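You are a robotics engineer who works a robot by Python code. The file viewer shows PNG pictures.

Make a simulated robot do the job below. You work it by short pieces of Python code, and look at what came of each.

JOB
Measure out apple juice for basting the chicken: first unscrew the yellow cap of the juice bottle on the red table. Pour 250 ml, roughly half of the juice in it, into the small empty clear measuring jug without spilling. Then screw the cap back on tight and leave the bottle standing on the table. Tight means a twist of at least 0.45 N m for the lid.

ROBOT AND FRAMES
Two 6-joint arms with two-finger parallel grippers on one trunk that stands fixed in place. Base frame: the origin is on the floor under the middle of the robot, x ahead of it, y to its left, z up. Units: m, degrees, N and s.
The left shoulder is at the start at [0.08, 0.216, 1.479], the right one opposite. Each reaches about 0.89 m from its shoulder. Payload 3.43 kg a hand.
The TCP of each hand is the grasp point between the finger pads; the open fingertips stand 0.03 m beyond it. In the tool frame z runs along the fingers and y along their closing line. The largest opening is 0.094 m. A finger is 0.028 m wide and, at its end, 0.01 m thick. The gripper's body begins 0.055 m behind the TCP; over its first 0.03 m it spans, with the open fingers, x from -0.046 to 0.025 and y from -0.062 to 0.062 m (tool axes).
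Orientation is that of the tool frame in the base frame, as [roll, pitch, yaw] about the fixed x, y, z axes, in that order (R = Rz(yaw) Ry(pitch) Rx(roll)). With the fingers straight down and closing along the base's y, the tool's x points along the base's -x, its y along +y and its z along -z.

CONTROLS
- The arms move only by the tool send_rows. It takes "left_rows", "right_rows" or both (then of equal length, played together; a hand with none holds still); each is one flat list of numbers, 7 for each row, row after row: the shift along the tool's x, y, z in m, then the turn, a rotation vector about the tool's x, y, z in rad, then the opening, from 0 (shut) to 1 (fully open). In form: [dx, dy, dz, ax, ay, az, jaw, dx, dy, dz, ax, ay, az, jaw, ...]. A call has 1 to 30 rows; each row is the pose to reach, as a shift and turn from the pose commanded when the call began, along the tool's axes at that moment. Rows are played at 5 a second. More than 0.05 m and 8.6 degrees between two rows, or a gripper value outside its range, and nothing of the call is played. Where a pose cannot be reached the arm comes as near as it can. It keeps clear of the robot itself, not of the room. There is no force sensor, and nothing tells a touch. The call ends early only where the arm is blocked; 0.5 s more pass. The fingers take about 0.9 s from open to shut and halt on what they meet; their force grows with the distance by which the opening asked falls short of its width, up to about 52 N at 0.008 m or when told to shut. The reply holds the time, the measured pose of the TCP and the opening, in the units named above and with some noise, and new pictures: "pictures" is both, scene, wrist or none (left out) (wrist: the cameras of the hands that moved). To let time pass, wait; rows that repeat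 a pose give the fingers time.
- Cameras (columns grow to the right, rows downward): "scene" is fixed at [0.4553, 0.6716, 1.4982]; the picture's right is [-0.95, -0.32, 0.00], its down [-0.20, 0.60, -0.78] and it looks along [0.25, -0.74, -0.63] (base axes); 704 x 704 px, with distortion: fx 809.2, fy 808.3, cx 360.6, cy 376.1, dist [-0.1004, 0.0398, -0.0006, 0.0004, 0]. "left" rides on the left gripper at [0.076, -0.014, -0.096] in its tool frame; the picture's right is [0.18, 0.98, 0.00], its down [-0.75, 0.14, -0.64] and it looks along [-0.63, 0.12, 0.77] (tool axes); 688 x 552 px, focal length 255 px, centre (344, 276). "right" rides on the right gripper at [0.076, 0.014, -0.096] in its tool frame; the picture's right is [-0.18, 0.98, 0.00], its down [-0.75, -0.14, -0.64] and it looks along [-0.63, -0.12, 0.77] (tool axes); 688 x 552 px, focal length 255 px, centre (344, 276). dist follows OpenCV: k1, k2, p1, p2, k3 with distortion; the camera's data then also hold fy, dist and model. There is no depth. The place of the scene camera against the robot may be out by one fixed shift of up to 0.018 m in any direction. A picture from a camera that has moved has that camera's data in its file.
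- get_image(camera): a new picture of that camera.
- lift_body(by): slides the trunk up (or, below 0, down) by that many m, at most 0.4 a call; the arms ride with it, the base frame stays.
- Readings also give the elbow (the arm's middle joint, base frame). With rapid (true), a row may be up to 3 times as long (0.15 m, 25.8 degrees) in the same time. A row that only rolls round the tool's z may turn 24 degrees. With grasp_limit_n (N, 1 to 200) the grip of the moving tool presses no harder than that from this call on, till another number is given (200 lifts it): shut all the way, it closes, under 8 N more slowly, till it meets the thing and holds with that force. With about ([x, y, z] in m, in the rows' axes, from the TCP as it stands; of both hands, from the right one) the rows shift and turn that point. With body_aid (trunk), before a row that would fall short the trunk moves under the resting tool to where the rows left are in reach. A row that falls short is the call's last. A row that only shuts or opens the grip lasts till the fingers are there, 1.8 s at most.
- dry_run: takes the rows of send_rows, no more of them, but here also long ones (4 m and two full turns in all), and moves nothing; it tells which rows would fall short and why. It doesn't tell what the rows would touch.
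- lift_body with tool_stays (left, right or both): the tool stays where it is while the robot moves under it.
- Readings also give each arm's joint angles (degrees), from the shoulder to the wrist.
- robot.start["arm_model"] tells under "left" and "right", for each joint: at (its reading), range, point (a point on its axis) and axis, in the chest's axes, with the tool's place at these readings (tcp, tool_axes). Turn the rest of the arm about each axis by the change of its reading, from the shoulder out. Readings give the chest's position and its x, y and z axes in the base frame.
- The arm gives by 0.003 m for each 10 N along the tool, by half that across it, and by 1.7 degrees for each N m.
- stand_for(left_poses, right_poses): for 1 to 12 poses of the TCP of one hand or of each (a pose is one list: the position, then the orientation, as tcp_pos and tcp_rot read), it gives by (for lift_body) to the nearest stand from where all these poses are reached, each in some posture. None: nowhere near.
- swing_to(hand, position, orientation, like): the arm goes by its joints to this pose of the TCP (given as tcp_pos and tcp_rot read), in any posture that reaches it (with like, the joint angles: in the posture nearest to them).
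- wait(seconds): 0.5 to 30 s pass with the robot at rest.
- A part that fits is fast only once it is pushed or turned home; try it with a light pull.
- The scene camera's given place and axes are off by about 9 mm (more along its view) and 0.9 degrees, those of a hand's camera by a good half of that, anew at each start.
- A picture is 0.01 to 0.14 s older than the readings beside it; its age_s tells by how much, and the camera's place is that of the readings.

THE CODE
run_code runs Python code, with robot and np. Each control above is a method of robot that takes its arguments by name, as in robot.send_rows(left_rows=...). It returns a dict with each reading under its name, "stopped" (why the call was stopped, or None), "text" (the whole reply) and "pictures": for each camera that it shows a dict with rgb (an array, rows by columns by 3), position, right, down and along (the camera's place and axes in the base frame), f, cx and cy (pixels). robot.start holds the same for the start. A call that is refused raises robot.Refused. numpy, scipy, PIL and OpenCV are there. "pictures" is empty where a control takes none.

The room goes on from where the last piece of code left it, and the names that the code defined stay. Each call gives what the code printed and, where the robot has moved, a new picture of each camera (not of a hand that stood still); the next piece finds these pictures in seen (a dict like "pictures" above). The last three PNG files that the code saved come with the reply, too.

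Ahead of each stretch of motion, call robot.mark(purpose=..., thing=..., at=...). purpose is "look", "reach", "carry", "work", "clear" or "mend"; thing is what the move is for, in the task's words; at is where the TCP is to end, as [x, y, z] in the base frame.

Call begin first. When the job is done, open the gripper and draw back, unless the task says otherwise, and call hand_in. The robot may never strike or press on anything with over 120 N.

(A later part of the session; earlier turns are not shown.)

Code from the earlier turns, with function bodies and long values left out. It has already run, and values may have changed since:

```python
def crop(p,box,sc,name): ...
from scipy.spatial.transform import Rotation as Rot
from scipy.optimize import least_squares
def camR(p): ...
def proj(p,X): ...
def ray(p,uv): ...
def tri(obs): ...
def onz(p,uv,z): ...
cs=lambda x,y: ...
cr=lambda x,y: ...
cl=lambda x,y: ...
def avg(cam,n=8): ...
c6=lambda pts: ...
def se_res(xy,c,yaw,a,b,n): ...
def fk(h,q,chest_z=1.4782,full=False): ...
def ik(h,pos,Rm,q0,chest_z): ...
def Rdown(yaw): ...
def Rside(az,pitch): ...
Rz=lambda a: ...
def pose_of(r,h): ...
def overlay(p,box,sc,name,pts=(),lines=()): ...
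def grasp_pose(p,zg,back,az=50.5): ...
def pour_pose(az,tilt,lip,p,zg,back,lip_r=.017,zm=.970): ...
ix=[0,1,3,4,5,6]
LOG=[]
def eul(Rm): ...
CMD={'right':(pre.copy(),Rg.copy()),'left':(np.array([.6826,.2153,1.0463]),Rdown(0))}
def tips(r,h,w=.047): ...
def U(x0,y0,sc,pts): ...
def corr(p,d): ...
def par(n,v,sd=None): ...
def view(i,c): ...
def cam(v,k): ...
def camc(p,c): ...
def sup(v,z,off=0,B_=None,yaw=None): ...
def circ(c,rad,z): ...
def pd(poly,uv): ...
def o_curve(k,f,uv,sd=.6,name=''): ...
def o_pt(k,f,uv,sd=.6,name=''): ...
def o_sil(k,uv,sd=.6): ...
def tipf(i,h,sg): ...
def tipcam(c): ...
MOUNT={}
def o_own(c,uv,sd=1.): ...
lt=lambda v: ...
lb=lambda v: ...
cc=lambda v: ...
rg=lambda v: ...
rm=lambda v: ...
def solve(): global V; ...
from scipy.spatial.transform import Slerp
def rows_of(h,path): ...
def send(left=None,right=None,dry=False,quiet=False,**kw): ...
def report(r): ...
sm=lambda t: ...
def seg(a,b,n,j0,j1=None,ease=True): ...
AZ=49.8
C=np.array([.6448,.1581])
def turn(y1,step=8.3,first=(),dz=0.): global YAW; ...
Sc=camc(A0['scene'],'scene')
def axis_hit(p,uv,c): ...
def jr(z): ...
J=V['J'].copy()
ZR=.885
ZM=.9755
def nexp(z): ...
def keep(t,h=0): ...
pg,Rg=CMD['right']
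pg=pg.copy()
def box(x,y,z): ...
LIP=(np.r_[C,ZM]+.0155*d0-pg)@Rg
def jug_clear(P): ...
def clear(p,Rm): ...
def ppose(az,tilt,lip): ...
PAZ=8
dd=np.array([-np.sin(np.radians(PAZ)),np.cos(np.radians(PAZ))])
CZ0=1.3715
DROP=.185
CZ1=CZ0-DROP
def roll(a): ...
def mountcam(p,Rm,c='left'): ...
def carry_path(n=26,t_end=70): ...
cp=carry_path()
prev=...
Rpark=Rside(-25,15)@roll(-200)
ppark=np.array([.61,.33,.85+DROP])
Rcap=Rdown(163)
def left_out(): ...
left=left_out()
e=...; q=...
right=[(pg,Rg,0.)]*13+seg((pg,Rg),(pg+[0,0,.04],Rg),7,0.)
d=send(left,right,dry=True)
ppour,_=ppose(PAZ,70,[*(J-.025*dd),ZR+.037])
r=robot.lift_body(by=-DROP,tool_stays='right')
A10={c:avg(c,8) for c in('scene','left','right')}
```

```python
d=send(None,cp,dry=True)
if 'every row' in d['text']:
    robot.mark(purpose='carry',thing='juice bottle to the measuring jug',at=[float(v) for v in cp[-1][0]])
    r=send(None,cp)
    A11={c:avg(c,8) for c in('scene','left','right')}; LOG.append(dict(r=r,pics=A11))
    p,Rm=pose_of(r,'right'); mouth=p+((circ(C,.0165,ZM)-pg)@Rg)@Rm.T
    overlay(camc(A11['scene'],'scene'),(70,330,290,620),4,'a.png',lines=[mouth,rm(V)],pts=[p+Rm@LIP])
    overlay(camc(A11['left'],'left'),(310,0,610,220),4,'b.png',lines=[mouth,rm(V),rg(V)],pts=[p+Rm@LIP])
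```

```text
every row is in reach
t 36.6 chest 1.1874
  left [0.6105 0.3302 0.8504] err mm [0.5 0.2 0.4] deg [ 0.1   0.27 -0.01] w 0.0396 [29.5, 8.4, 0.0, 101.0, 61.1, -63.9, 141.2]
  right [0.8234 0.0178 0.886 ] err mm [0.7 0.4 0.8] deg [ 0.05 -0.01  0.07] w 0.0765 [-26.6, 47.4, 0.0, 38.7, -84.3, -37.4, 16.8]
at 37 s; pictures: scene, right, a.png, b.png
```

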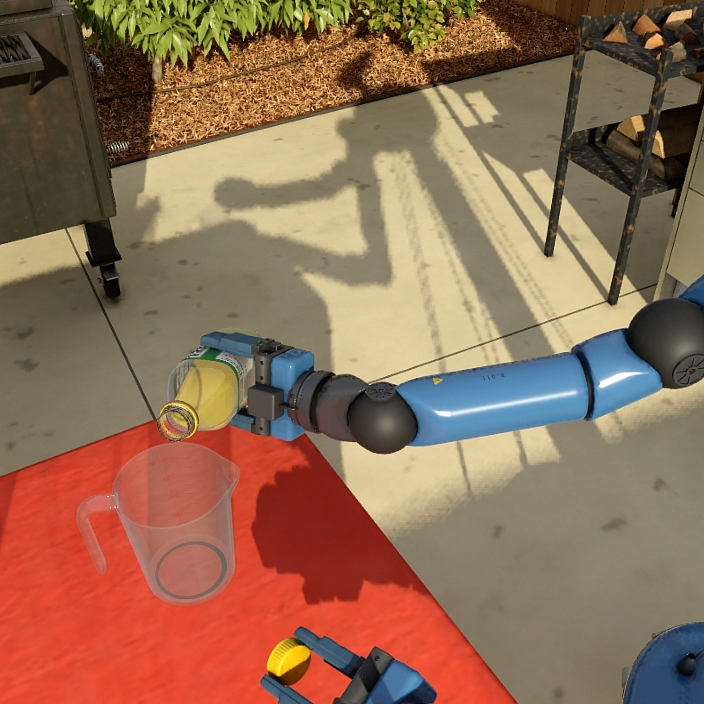

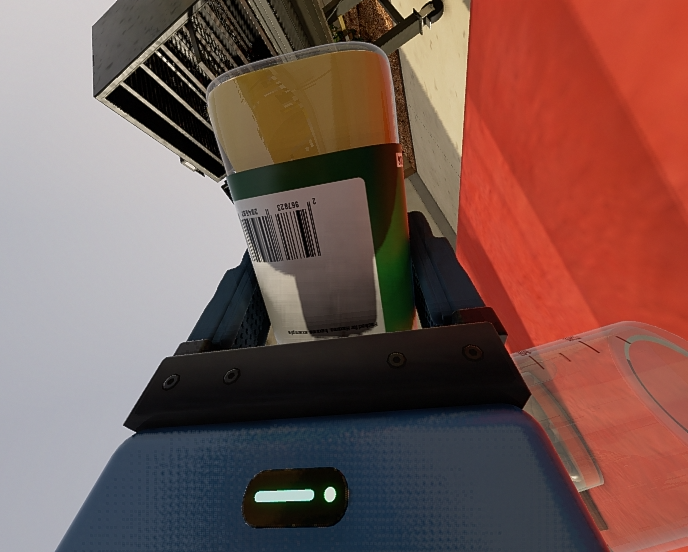

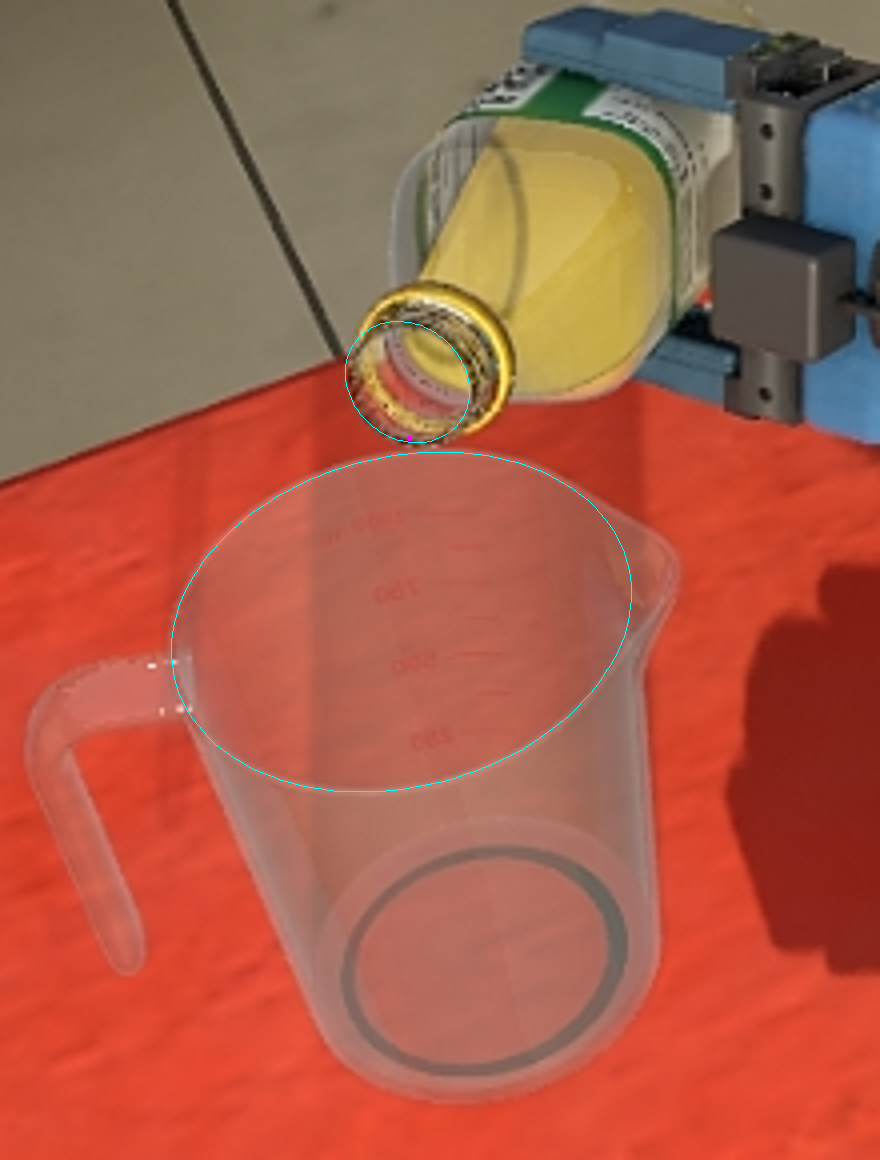

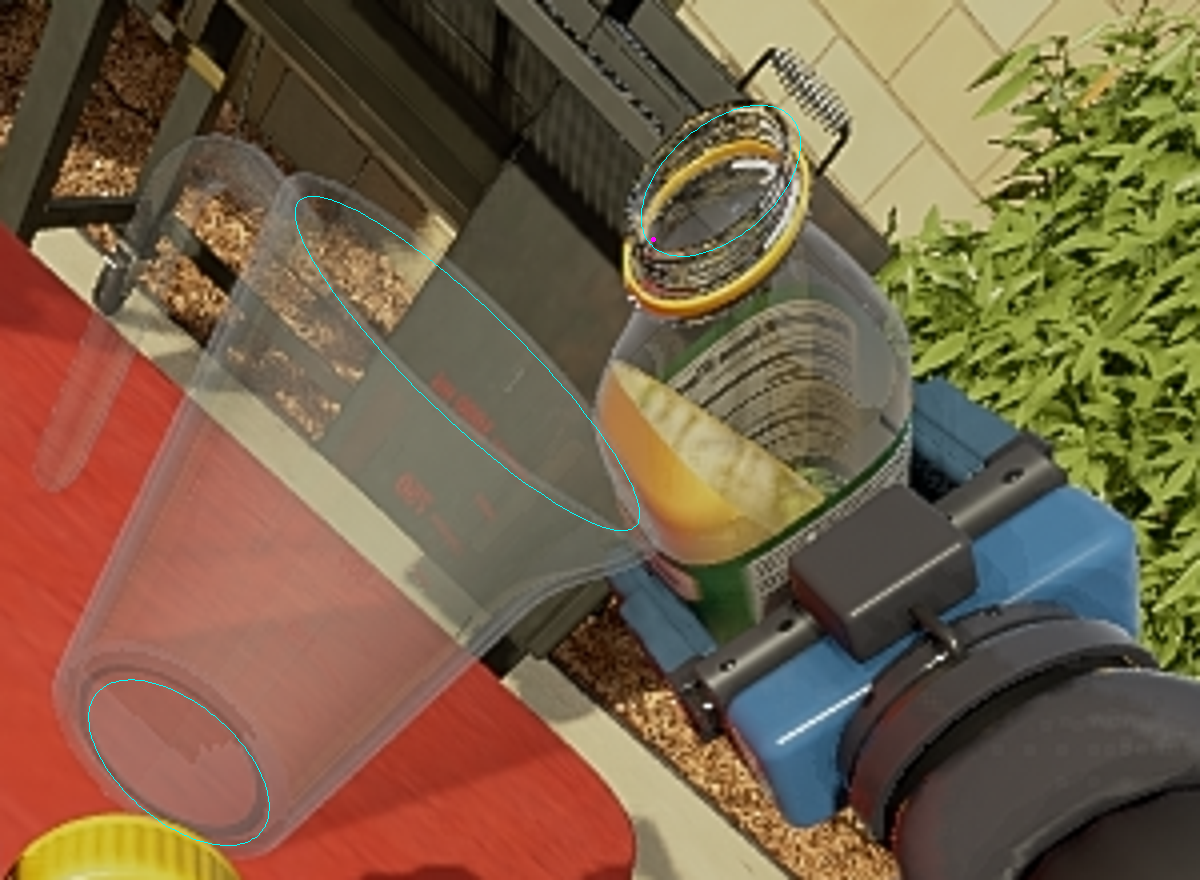

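```python
TILT=70.
def lip_at(t): return [*(J-np.interp(t,[70,80],[.025,.019])*dd),ZR+np.interp(t,[70,80,90],[.037,.029,.025])]
def tilt_to(ts,**kw):
    global TILT
    r=send(None,[(*ppose(PAZ,t,lip_at(t)),0.) for t in ts],quiet=True,**kw); TILT=ts[-1]
    p,Rm=pose_of(r,'right'); ax=Rm@(Rg.T@[0,0,1]); print('t',r['clock'],'tilt cmd',TILT,'meas',round(np.degrees(np.arccos(ax[2])),2),'lip',p+Rm@LIP)
    return r
def views(n=3):
    A={c:avg(c,n) for c in('scene','left','right')}
    crop(A['scene'],(100,360,270,620),5,'a.png'); crop(A['left'],(310,10,560,220),5,'b.png'); crop(A['right'],(488,280,688,552),4,'c.png'); return A
robot.mark(purpose='work',thing='apple juice: pour 250 ml into the measuring jug',at=[float(v) for v in ppose(PAZ,90,lip_at(90))[0]])
r=tilt_to([71,73,75,77,78.5,79.5,80])
A12=views()
```

```text
t 38.1 tilt cmd 80 meas 79.91 lip [0.812  0.1703 0.9138]
at 39 s; pictures: scene, right, a.png, b.png, c.png
```

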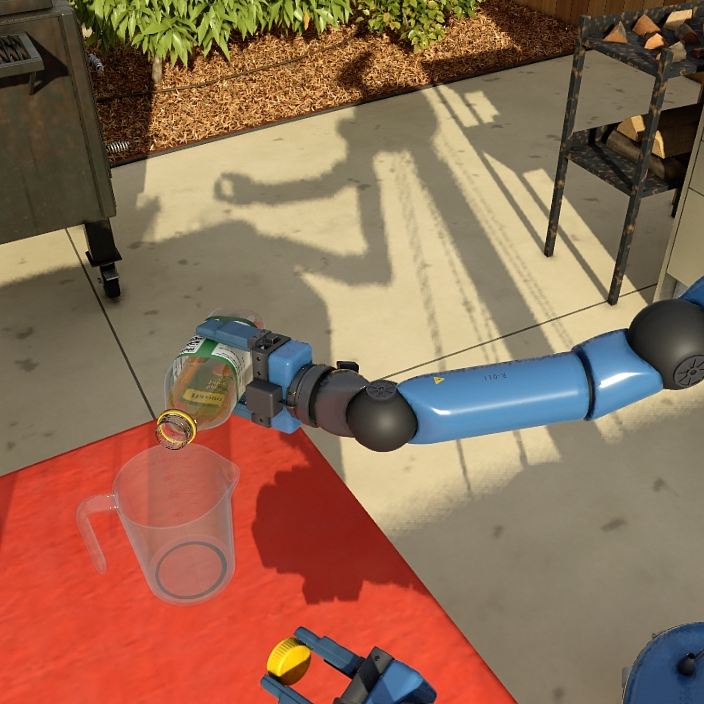

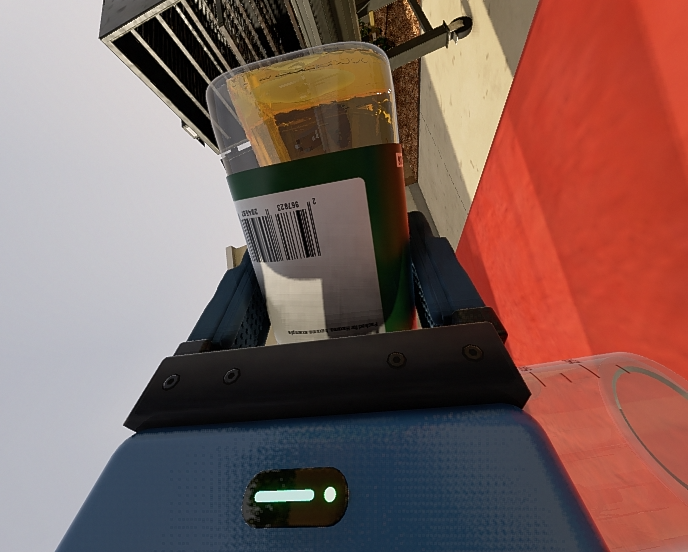

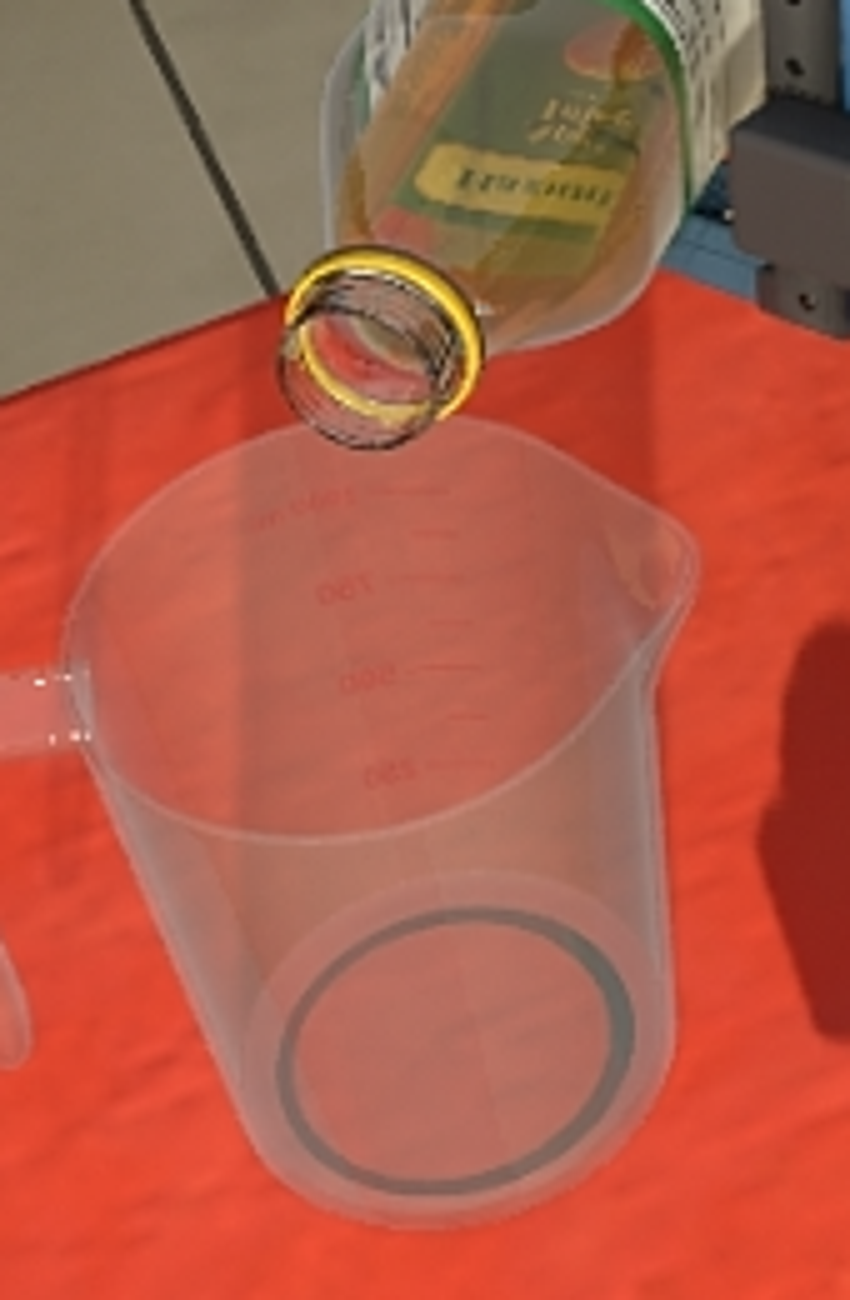

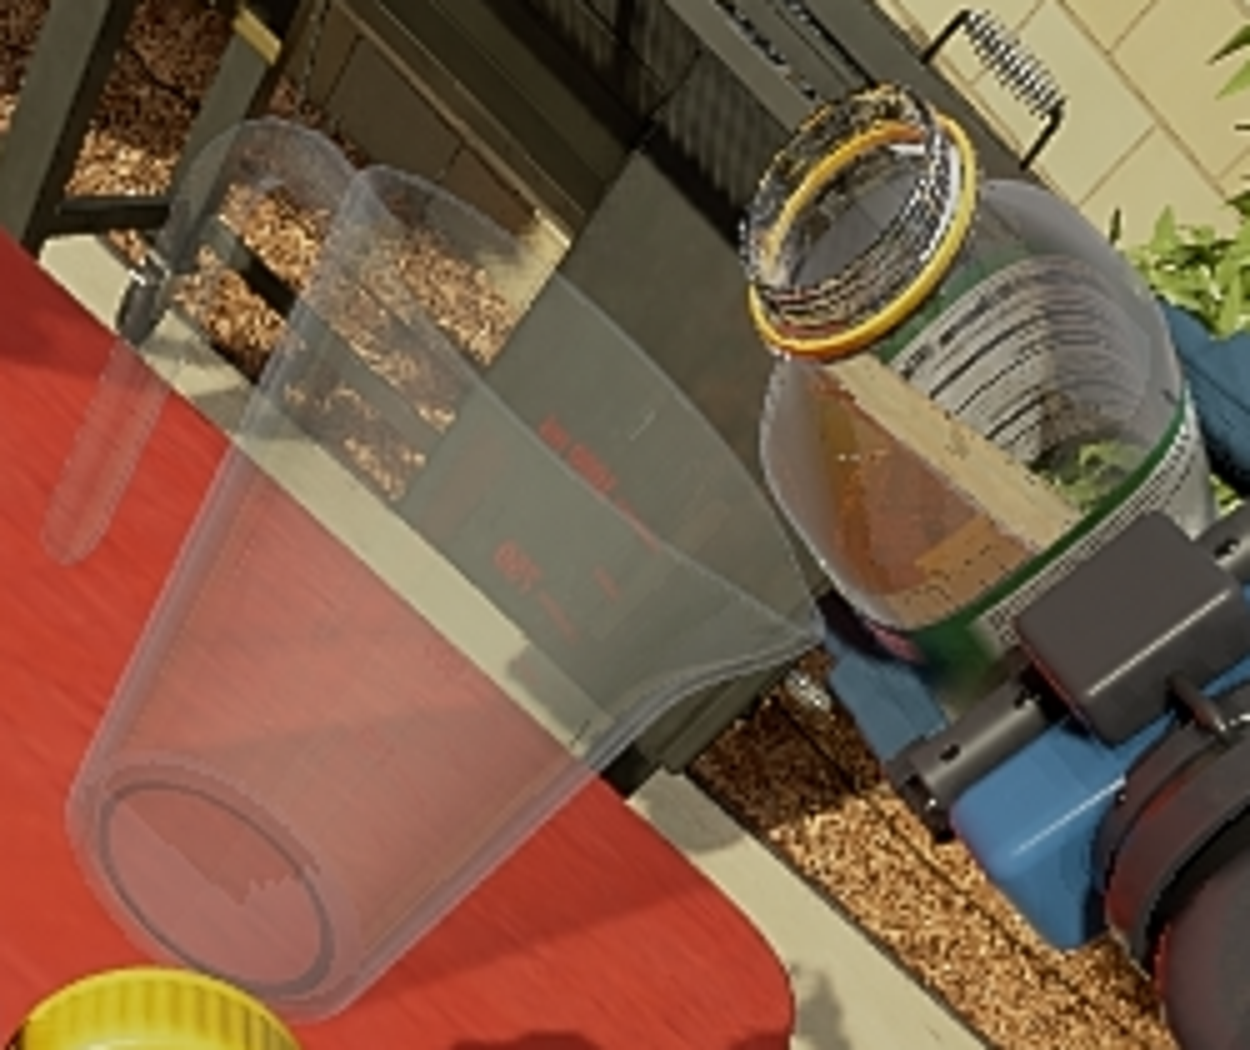

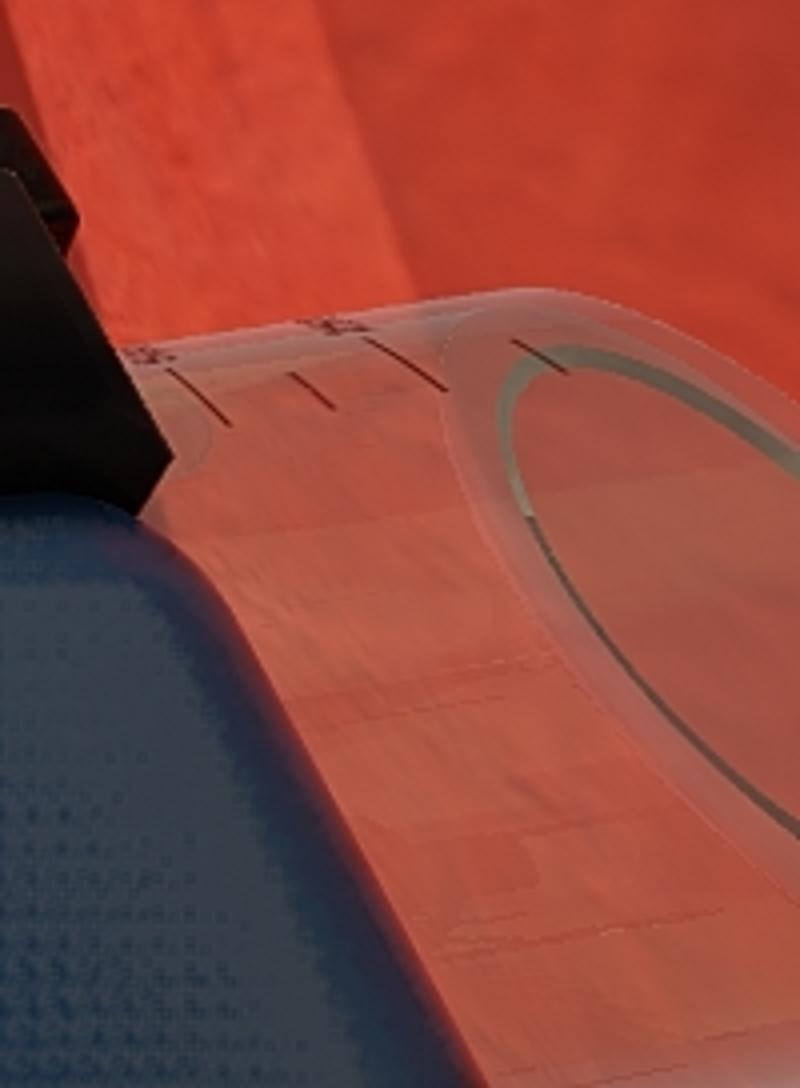

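```python
r=tilt_to([81,82,83,84,85,85.6,86],pictures='both')
F1=r['pictures']; crop(F1['scene'],(100,360,270,620),4,'d.png')
A13=views(2)
```

```text
t 40.1 tilt cmd 86 meas 85.82 lip [0.8106 0.1695 0.9119]
at 41 s; pictures: scene, right, a.png, b.png, c.png
```

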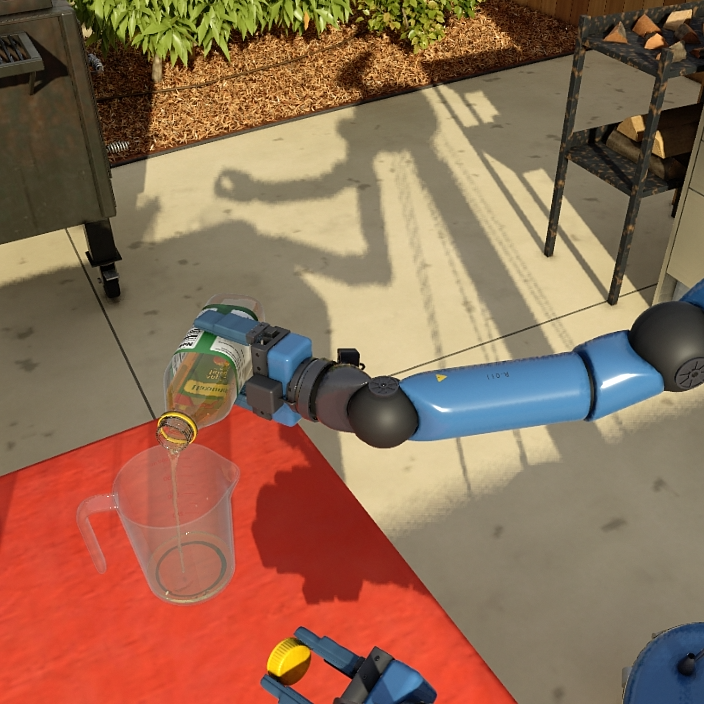

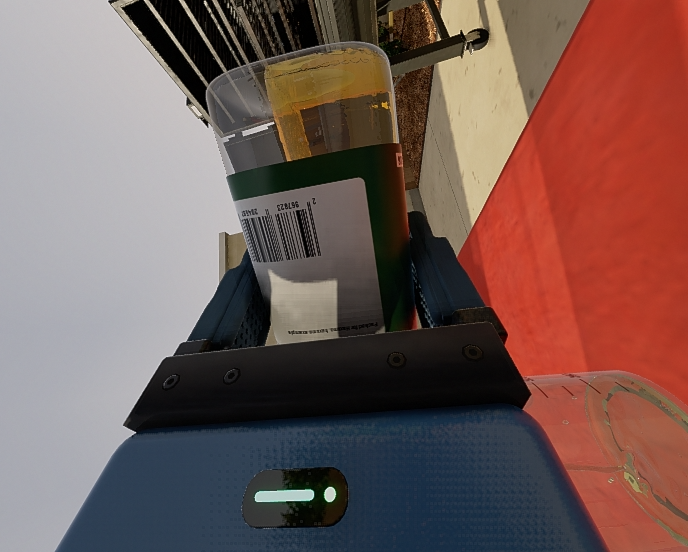

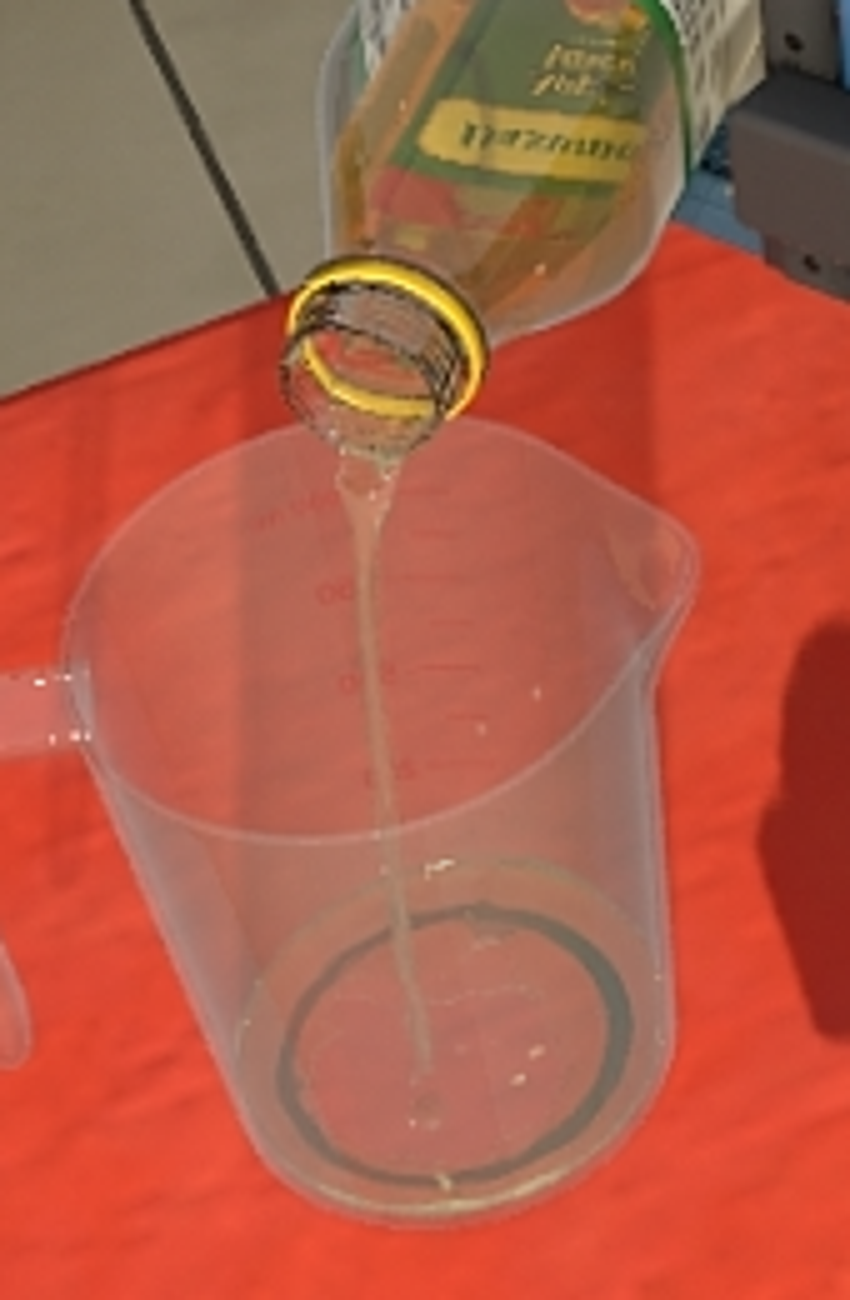

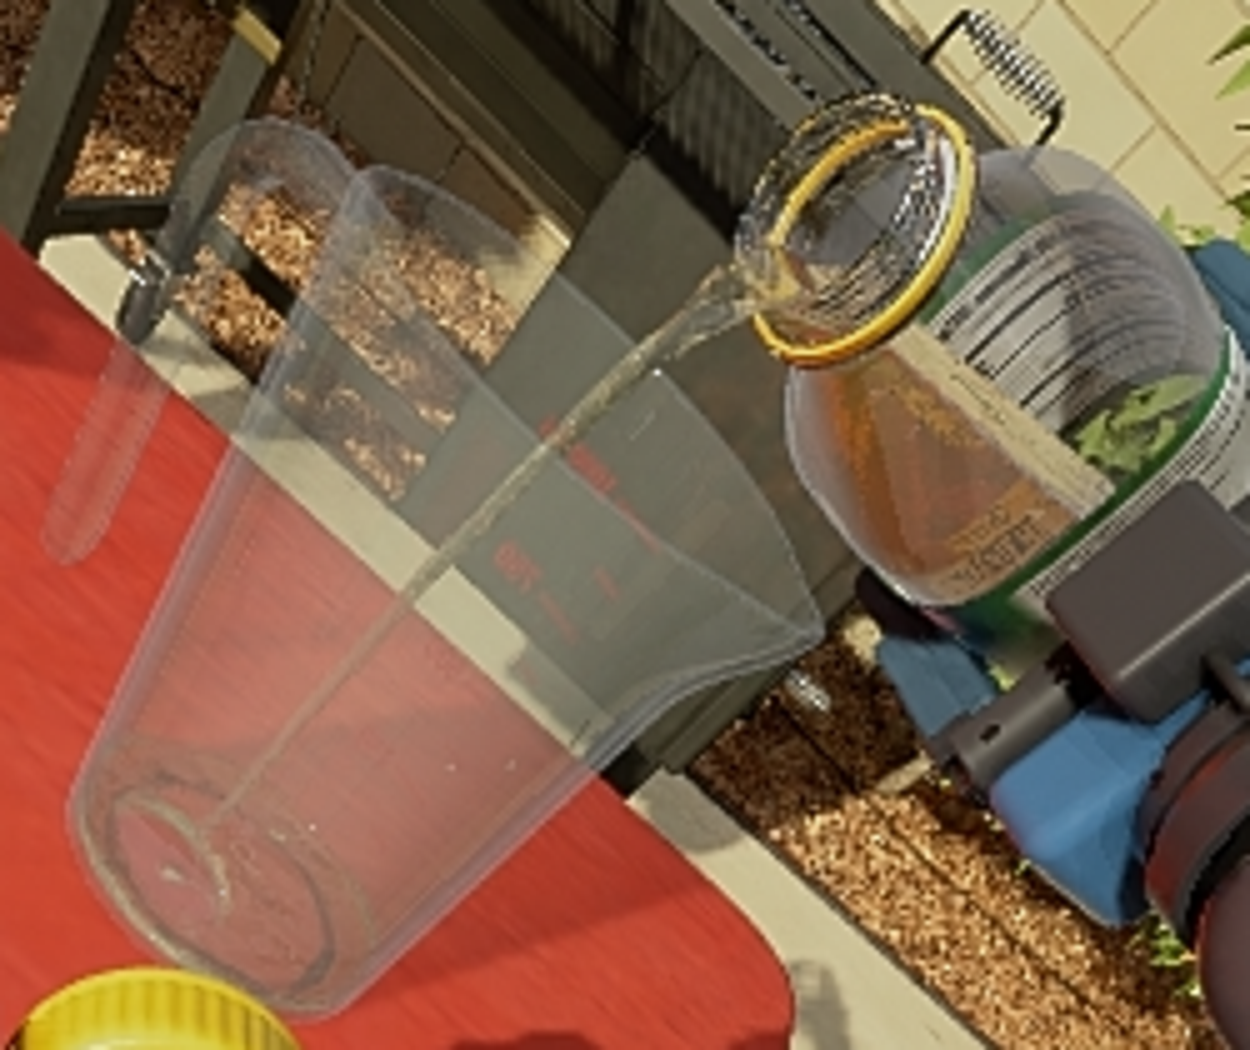

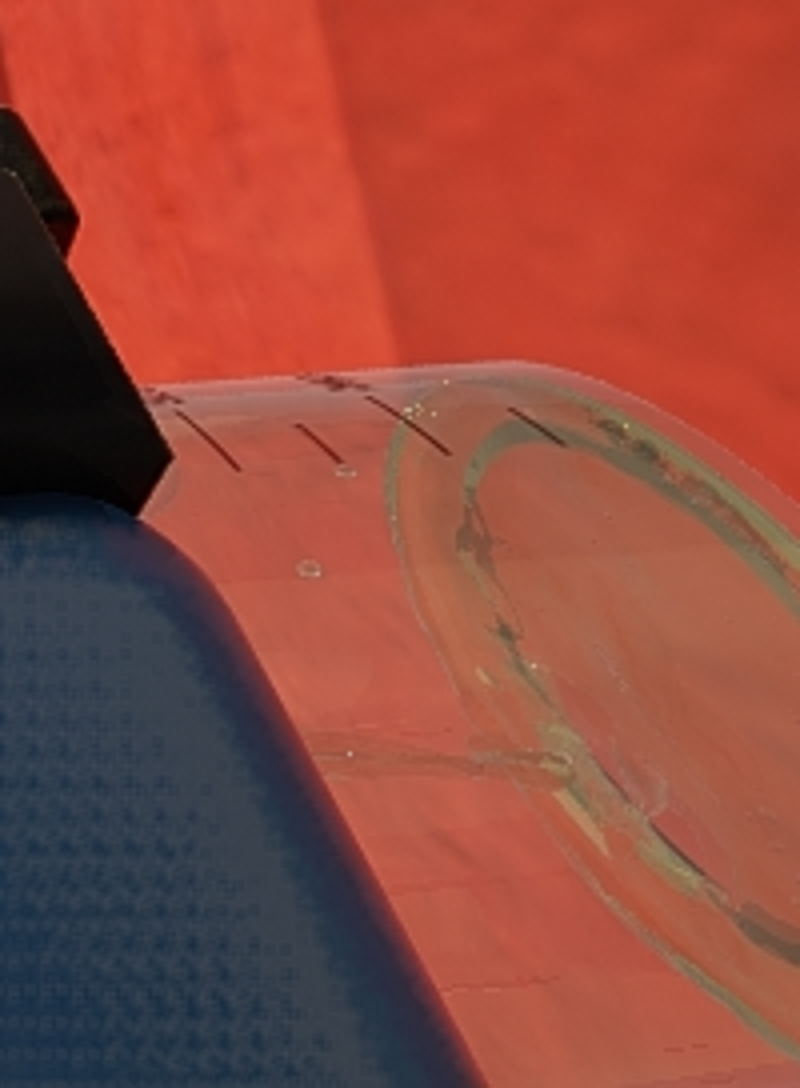

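```python
r=tilt_to([86.5,87,87.5,88,88.3,88.5],pictures='both')
F2=r['pictures']; t2=r['clock']
r=robot.wait(seconds=2.5); print(r['clock'])
A14=views(1)
```

```text
t 46.5 tilt cmd 88.5 meas 88.7 lip [0.8108 0.1699 0.9119]
49.1
at 50 s; pictures: scene, right, a.png, b.png, c.png
```

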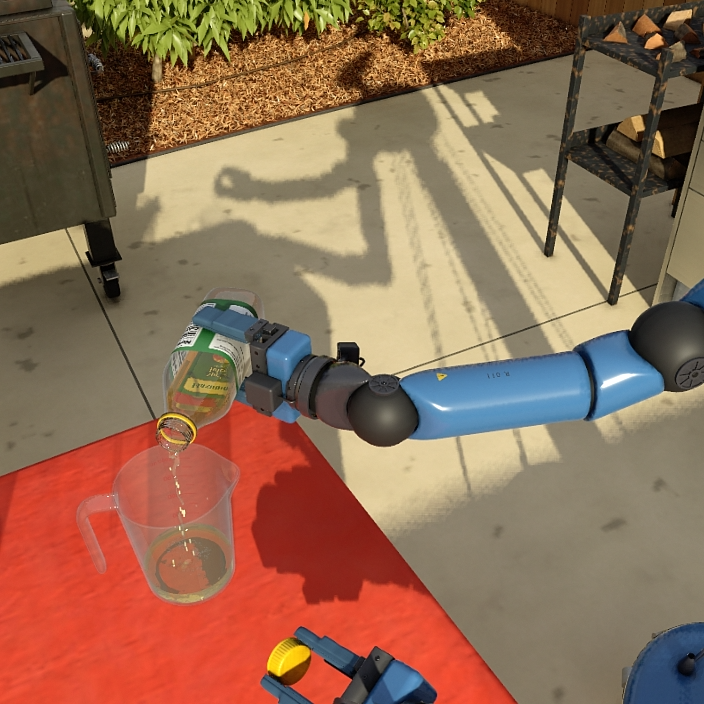

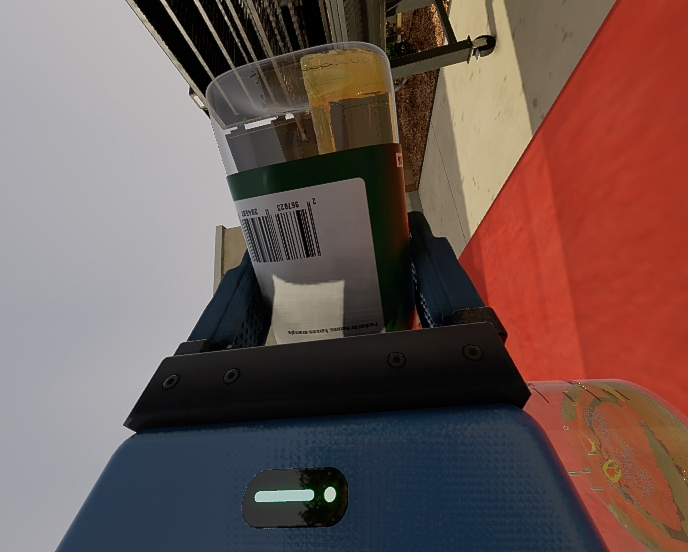

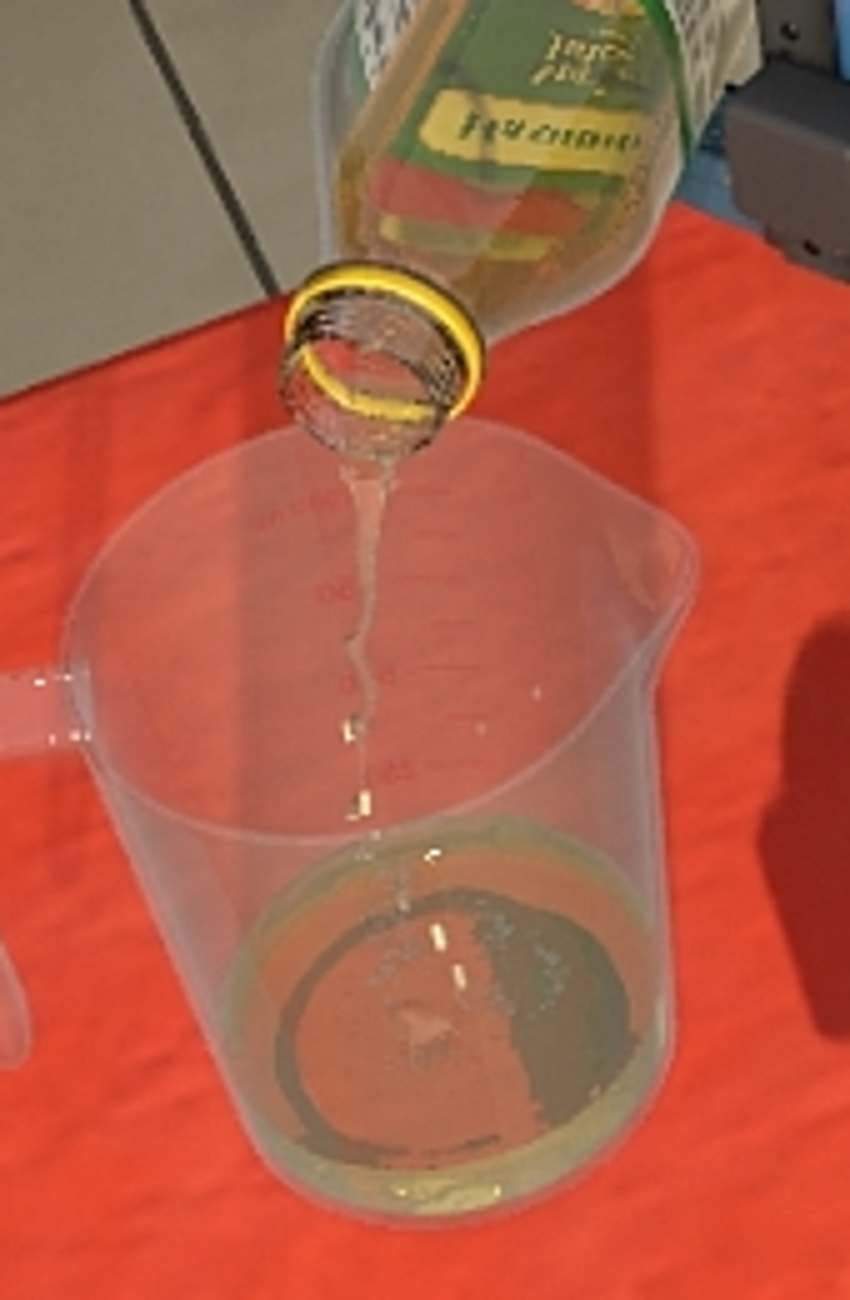

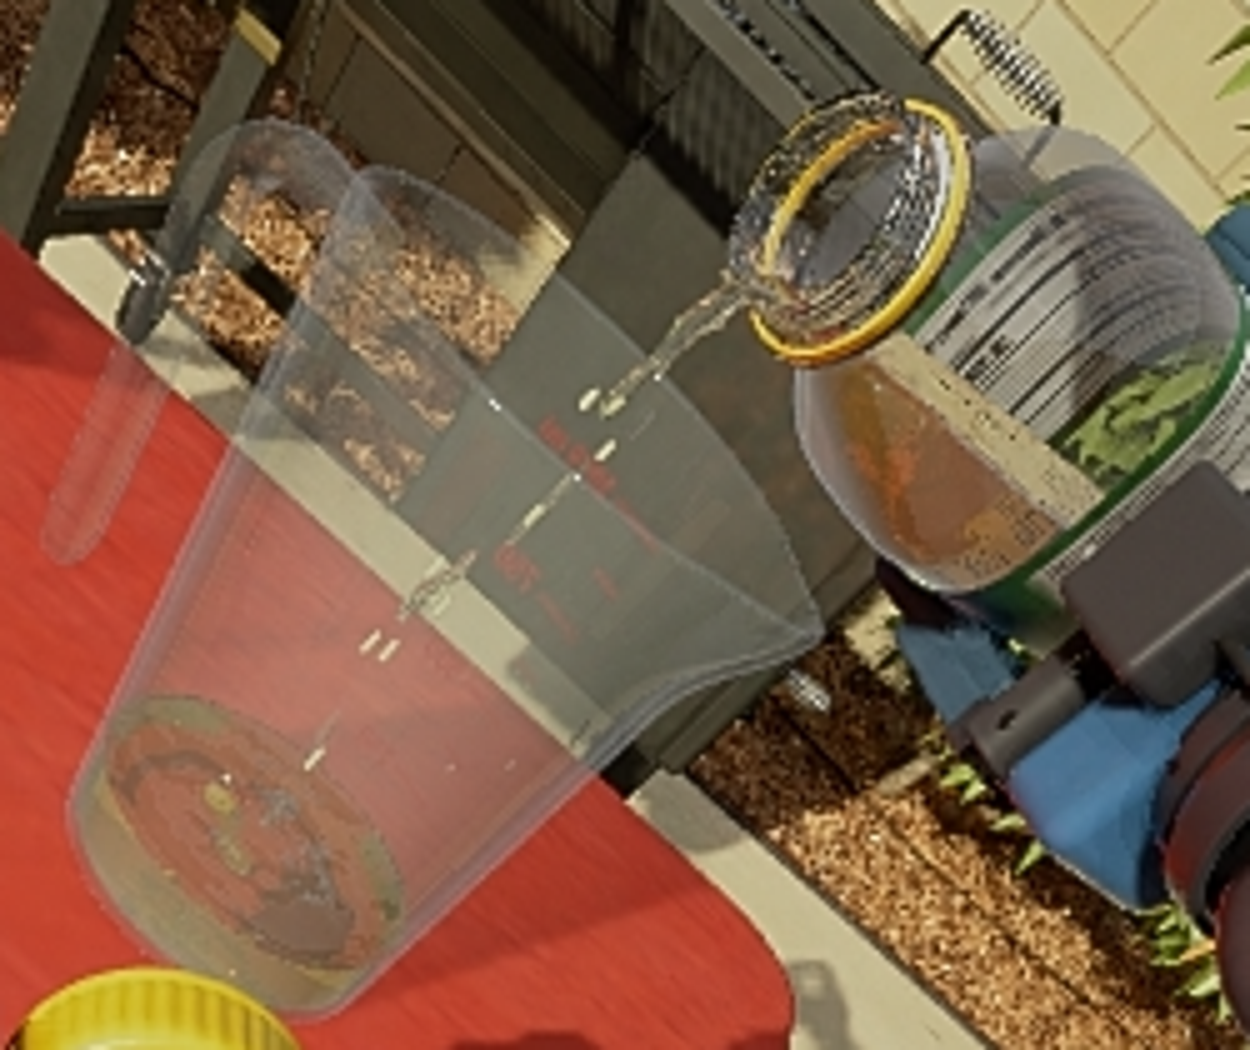

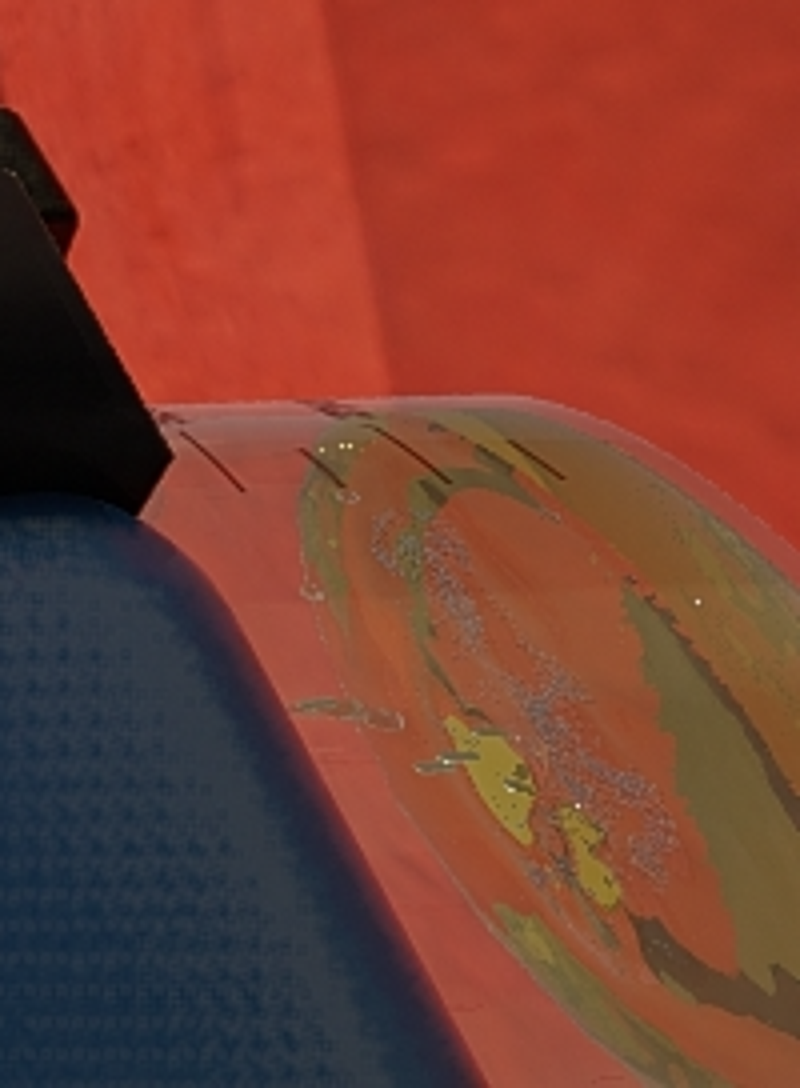

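```python
from scipy.ndimage import map_coordinates, gaussian_filter
ringL=U(290,20,6,[(240,935),(265,893),(320,881),(400,905),(480,985),(515,1075),(495,1130),(440,1138),(380,1115),(290,1035)])
rimL=U(290,20,6,[(548,155),(590,145),(680,185),(790,268),(900,375),(1000,495),(1060,590),(640,345),(712,425),(830,535),(920,603)])
L0=camc(A10['left'],'left')
def fr(d):
    c=corr(L0,d); return np.r_[pd(proj(c,rg(V)),ringL)/.4,pd(proj(c,rm(V)),rimL)/.5,d/np.array([.003]*3+[.008]*3)]
f=least_squares(fr,np.zeros(6),loss='soft_l1'); Lc=corr(L0,f.x); print(f.x,np.round(f.fun,1))
ZV=[.746,.7631,.7797,.7951,.8102]; VV=[0,125,250,375,500]
def arc(z,a0,a1,n=60,off=-.0008):
    a=np.radians(np.linspace(a0,a1,n)); return np.c_[J[0]+(jr(z)+off)*np.cos(a),J[1]+(jr(z)+off)*np.sin(a),np.full(n,z)]
def level(img,c,a0,a1,show=False):
    im=img.astype(np.float32); F=(im[...,1]-im[...,2])/(im[...,1]+im[...,2]+1)
    zs=np.arange(.748,.80,.0002); prof=[]
    for z in zs:
        u=proj(c,arc(z,a0,a1))-.5; prof.append(np.median(map_coordinates(F,[u[:,1],u[:,0]],order=1)))
    prof=np.array(prof); g=-np.gradient(gaussian_filter(prof,3)); 
    i=np.argmax(g); return round(float(np.interp(zs[i],ZV,VV))),round(float(g[i]*1000),1)
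def levels(A): 
    o={}
    if 'scene' in A: o['sR']=level(A['scene']['rgb'],Sc,-115,-62); o['sL']=level(A['scene']['rgb'],Sc,-40,5)
    if 'left' in A: o['left']=level(A['left']['rgb'],Lc,-70,5)
    return o
for A in(F1,A13,F2,A14): print(levels(A))
def lv_overlay(A,vs=(250,)):
    zs=[np.interp(v,VV,ZV) for v in vs]
    for c,cm,bx,n in(('scene',Sc,(125,490,245,610),'a.png'),('left',Lc,(315,115,435,225),'b.png')):
        q=dict(cm); q['rgb']=A[c]['rgb']; overlay(q,bx,9,n,lines=[circ(J,jr(z)-.0008,z) for z in zs])
lv_overlay(A14,(130,250))
```

```text
[ 0.0041 -0.0014  0.0002 -0.0139 -0.0036  0.0008] [ 0.5 -0.3  0.6  2.7  0.2  0.2  3.9  2.6  0.3 -2.9  0.7  0.6  0.9  0.3 -0.7 -1.3 -0.3  0.3  0.1  0.   0.2  1.4 -0.5  0.1 -1.7 -0.4  0.1]
{'sR': (91, 0.2), 'sL': (118, 0.2)}
{'sR': (25, 1.1), 'sL': (26, 0.6), 'left': (23, 0.7)}
{'sR': (73, 1.7), 'sL': (73, 1.7)}
{'sR': (99, 1.8), 'sL': (95, 1.8), 'left': (104, 2.4)}
at 50 s; pictures: a.png, b.png
```

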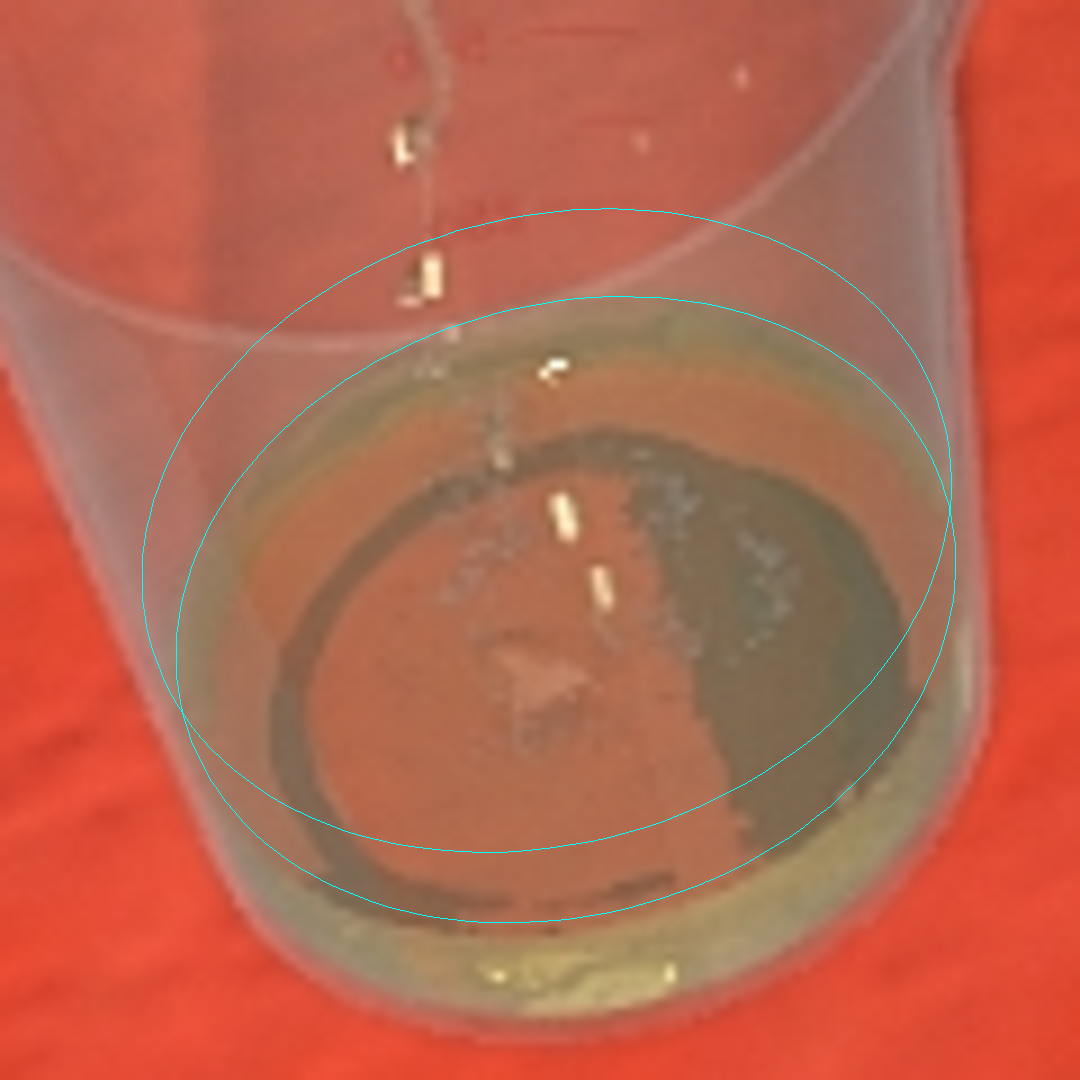

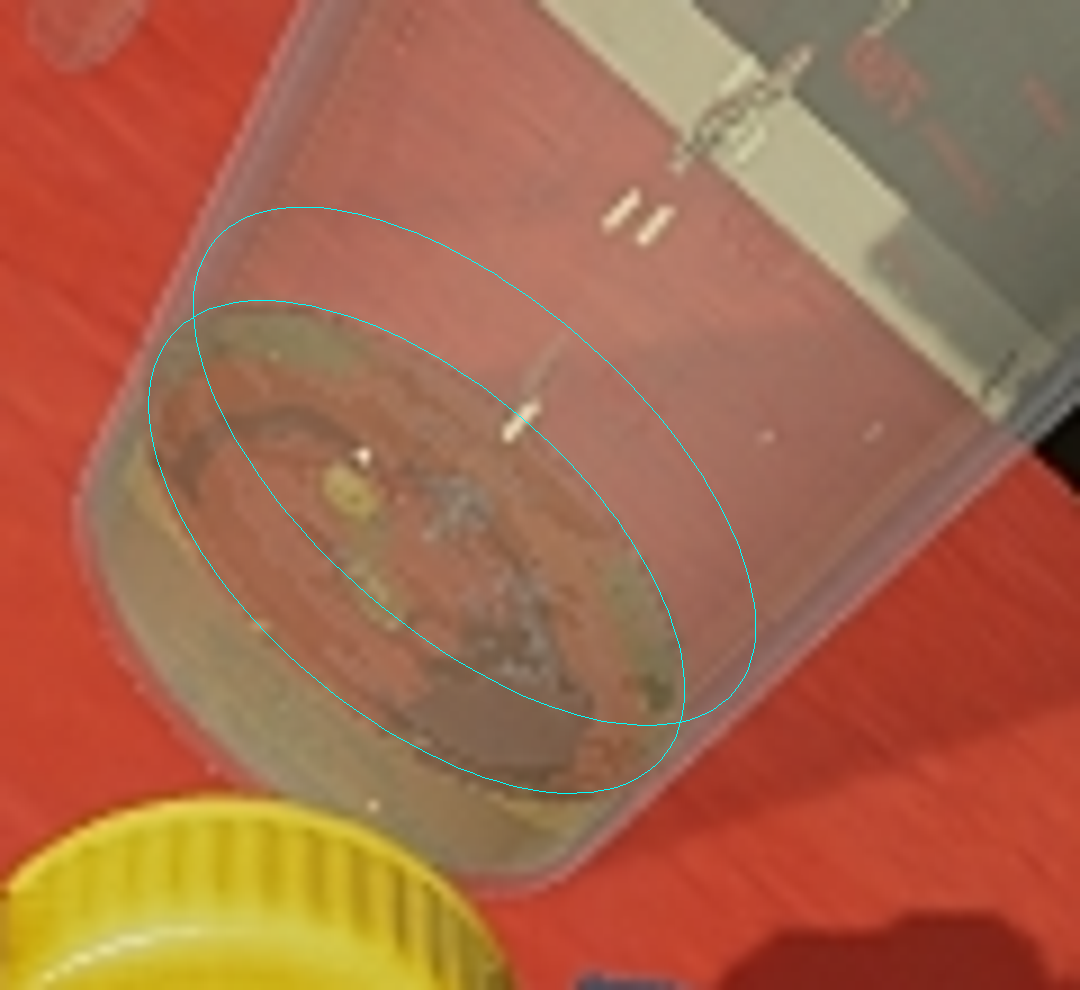

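```python
R12=camc(A12['right'],'right')
ringR=U(488,280,4,[(505,420),(512,385),(535,360),(575,355),(640,372),(720,415),(790,462),(515,480),(540,535),(600,635),(680,735),(780,820)])
mR=U(488,280,4,[(231,427),(334,409),(447,391),(568,374)]); mS=U(70,430,7,[(878,444),(893,515),(905,582)])
floorR=U(488,280,4,[(443,380),(446,440),(475,520),(540,630),(620,725),(700,805),(790,890),(465,322)])
floorS=U(70,430,7,[(565,925),(620,840),(710,775),(800,738),(900,728),(1000,750),(1090,815)])
floorL=U(290,20,6,[(240,868),(300,845),(380,860),(470,925),(530,1000),(555,1075)])
def fr(x):
    c=corr(R12,x[:6]); dl,ph,zf,rf=x[6:10]; z=x[10:14]
    M=np.c_[J[0]+(jr(z)+dl)*np.cos(ph),J[1]+(jr(z)+dl)*np.sin(ph),z]
    fl=circ(J,rf,zf)
    return np.r_[pd(proj(c,rg(V)),ringR)/.5,(proj(c,M)-mR).ravel()/.5,(proj(Sc,M[:3])-mS).ravel()/.4,pd(proj(c,fl),floorR)/.5,pd(proj(Sc,fl),floorS)/.5,pd(proj(Lc,fl),floorL)/.5,x[:6]/np.array([.002]*3+[.006]*3)]
f=least_squares(fr,np.r_[np.zeros(6),.002,-1.4,.745,.047,.808,.793,.777,.76],x_scale='jac',loss='soft_l1'); print(f.x, np.sqrt(np.diag(np.linalg.pinv(f.jac.T@f.jac)))[6:]); print(np.round(f.fun,1))
# liquid ellipse in A14
eS=U(125,490,9,[(230,525),(300,445),(380,385),(500,335),(620,308),(720,318),(820,358),(900,425),(470,935),(560,935),(680,898),(800,838),(900,735),(370,918)])
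eL=U(315,115,9,[(230,308),(310,310),(380,340),(460,388),(550,462),(620,548),(670,650),(150,440),(175,510),(260,625),(380,730),(480,785),(560,800)])
g=least_squares(lambda x:np.r_[pd(proj(Sc,circ(J,*x)),eS),pd(proj(Lc,circ(J,*x)),eL)],[.048,.76],x_scale='jac'); print(g.x,np.round(g.fun,1))
```

```text
[-0.0009 -0.002  -0.0002  0.0005 -0.      0.      0.0029 -1.389   0.7439  0.0476  0.807   0.792   0.7763  0.7599] [0.0003 0.0053 0.0004 0.0004 0.0005 0.0004 0.0004 0.0004]
[-0.9 -0.4  1.2  0.7 -0.  -1.  -0.2 -0.4 -1.1  0.6  3.   1.2 -0.6 -0.8  0.2  0.2  0.1  0.6 -0.  -0.2  1.4  1.1 -0.1 -0.4 -0.4  0.1 -1.6  0.6  1.2
  1.4 -0.9 -2.6 -0.6  0.6  0.1  0.4 -0.2  0.7  0.8  0.3 -0.6 -3.6 -1.5  0.9  0.1  0.2  0.4 -0.5 -1.  -0.1  0.1 -0.   0. ]
[0.0478 0.7617] [-0.7 -1.1 -1.  -0.9  0.2  0.2 -0.  -0.   0.9  0.9 -0.1  0.1 -0.   1.3  0.9  1.1  0.3 -0.  -0.  -0.1  0.2 -0.3 -0.6 -1.2 -0.8 -0.   0.1]
at 50 s; pictures: none, as the robot has not moved
```

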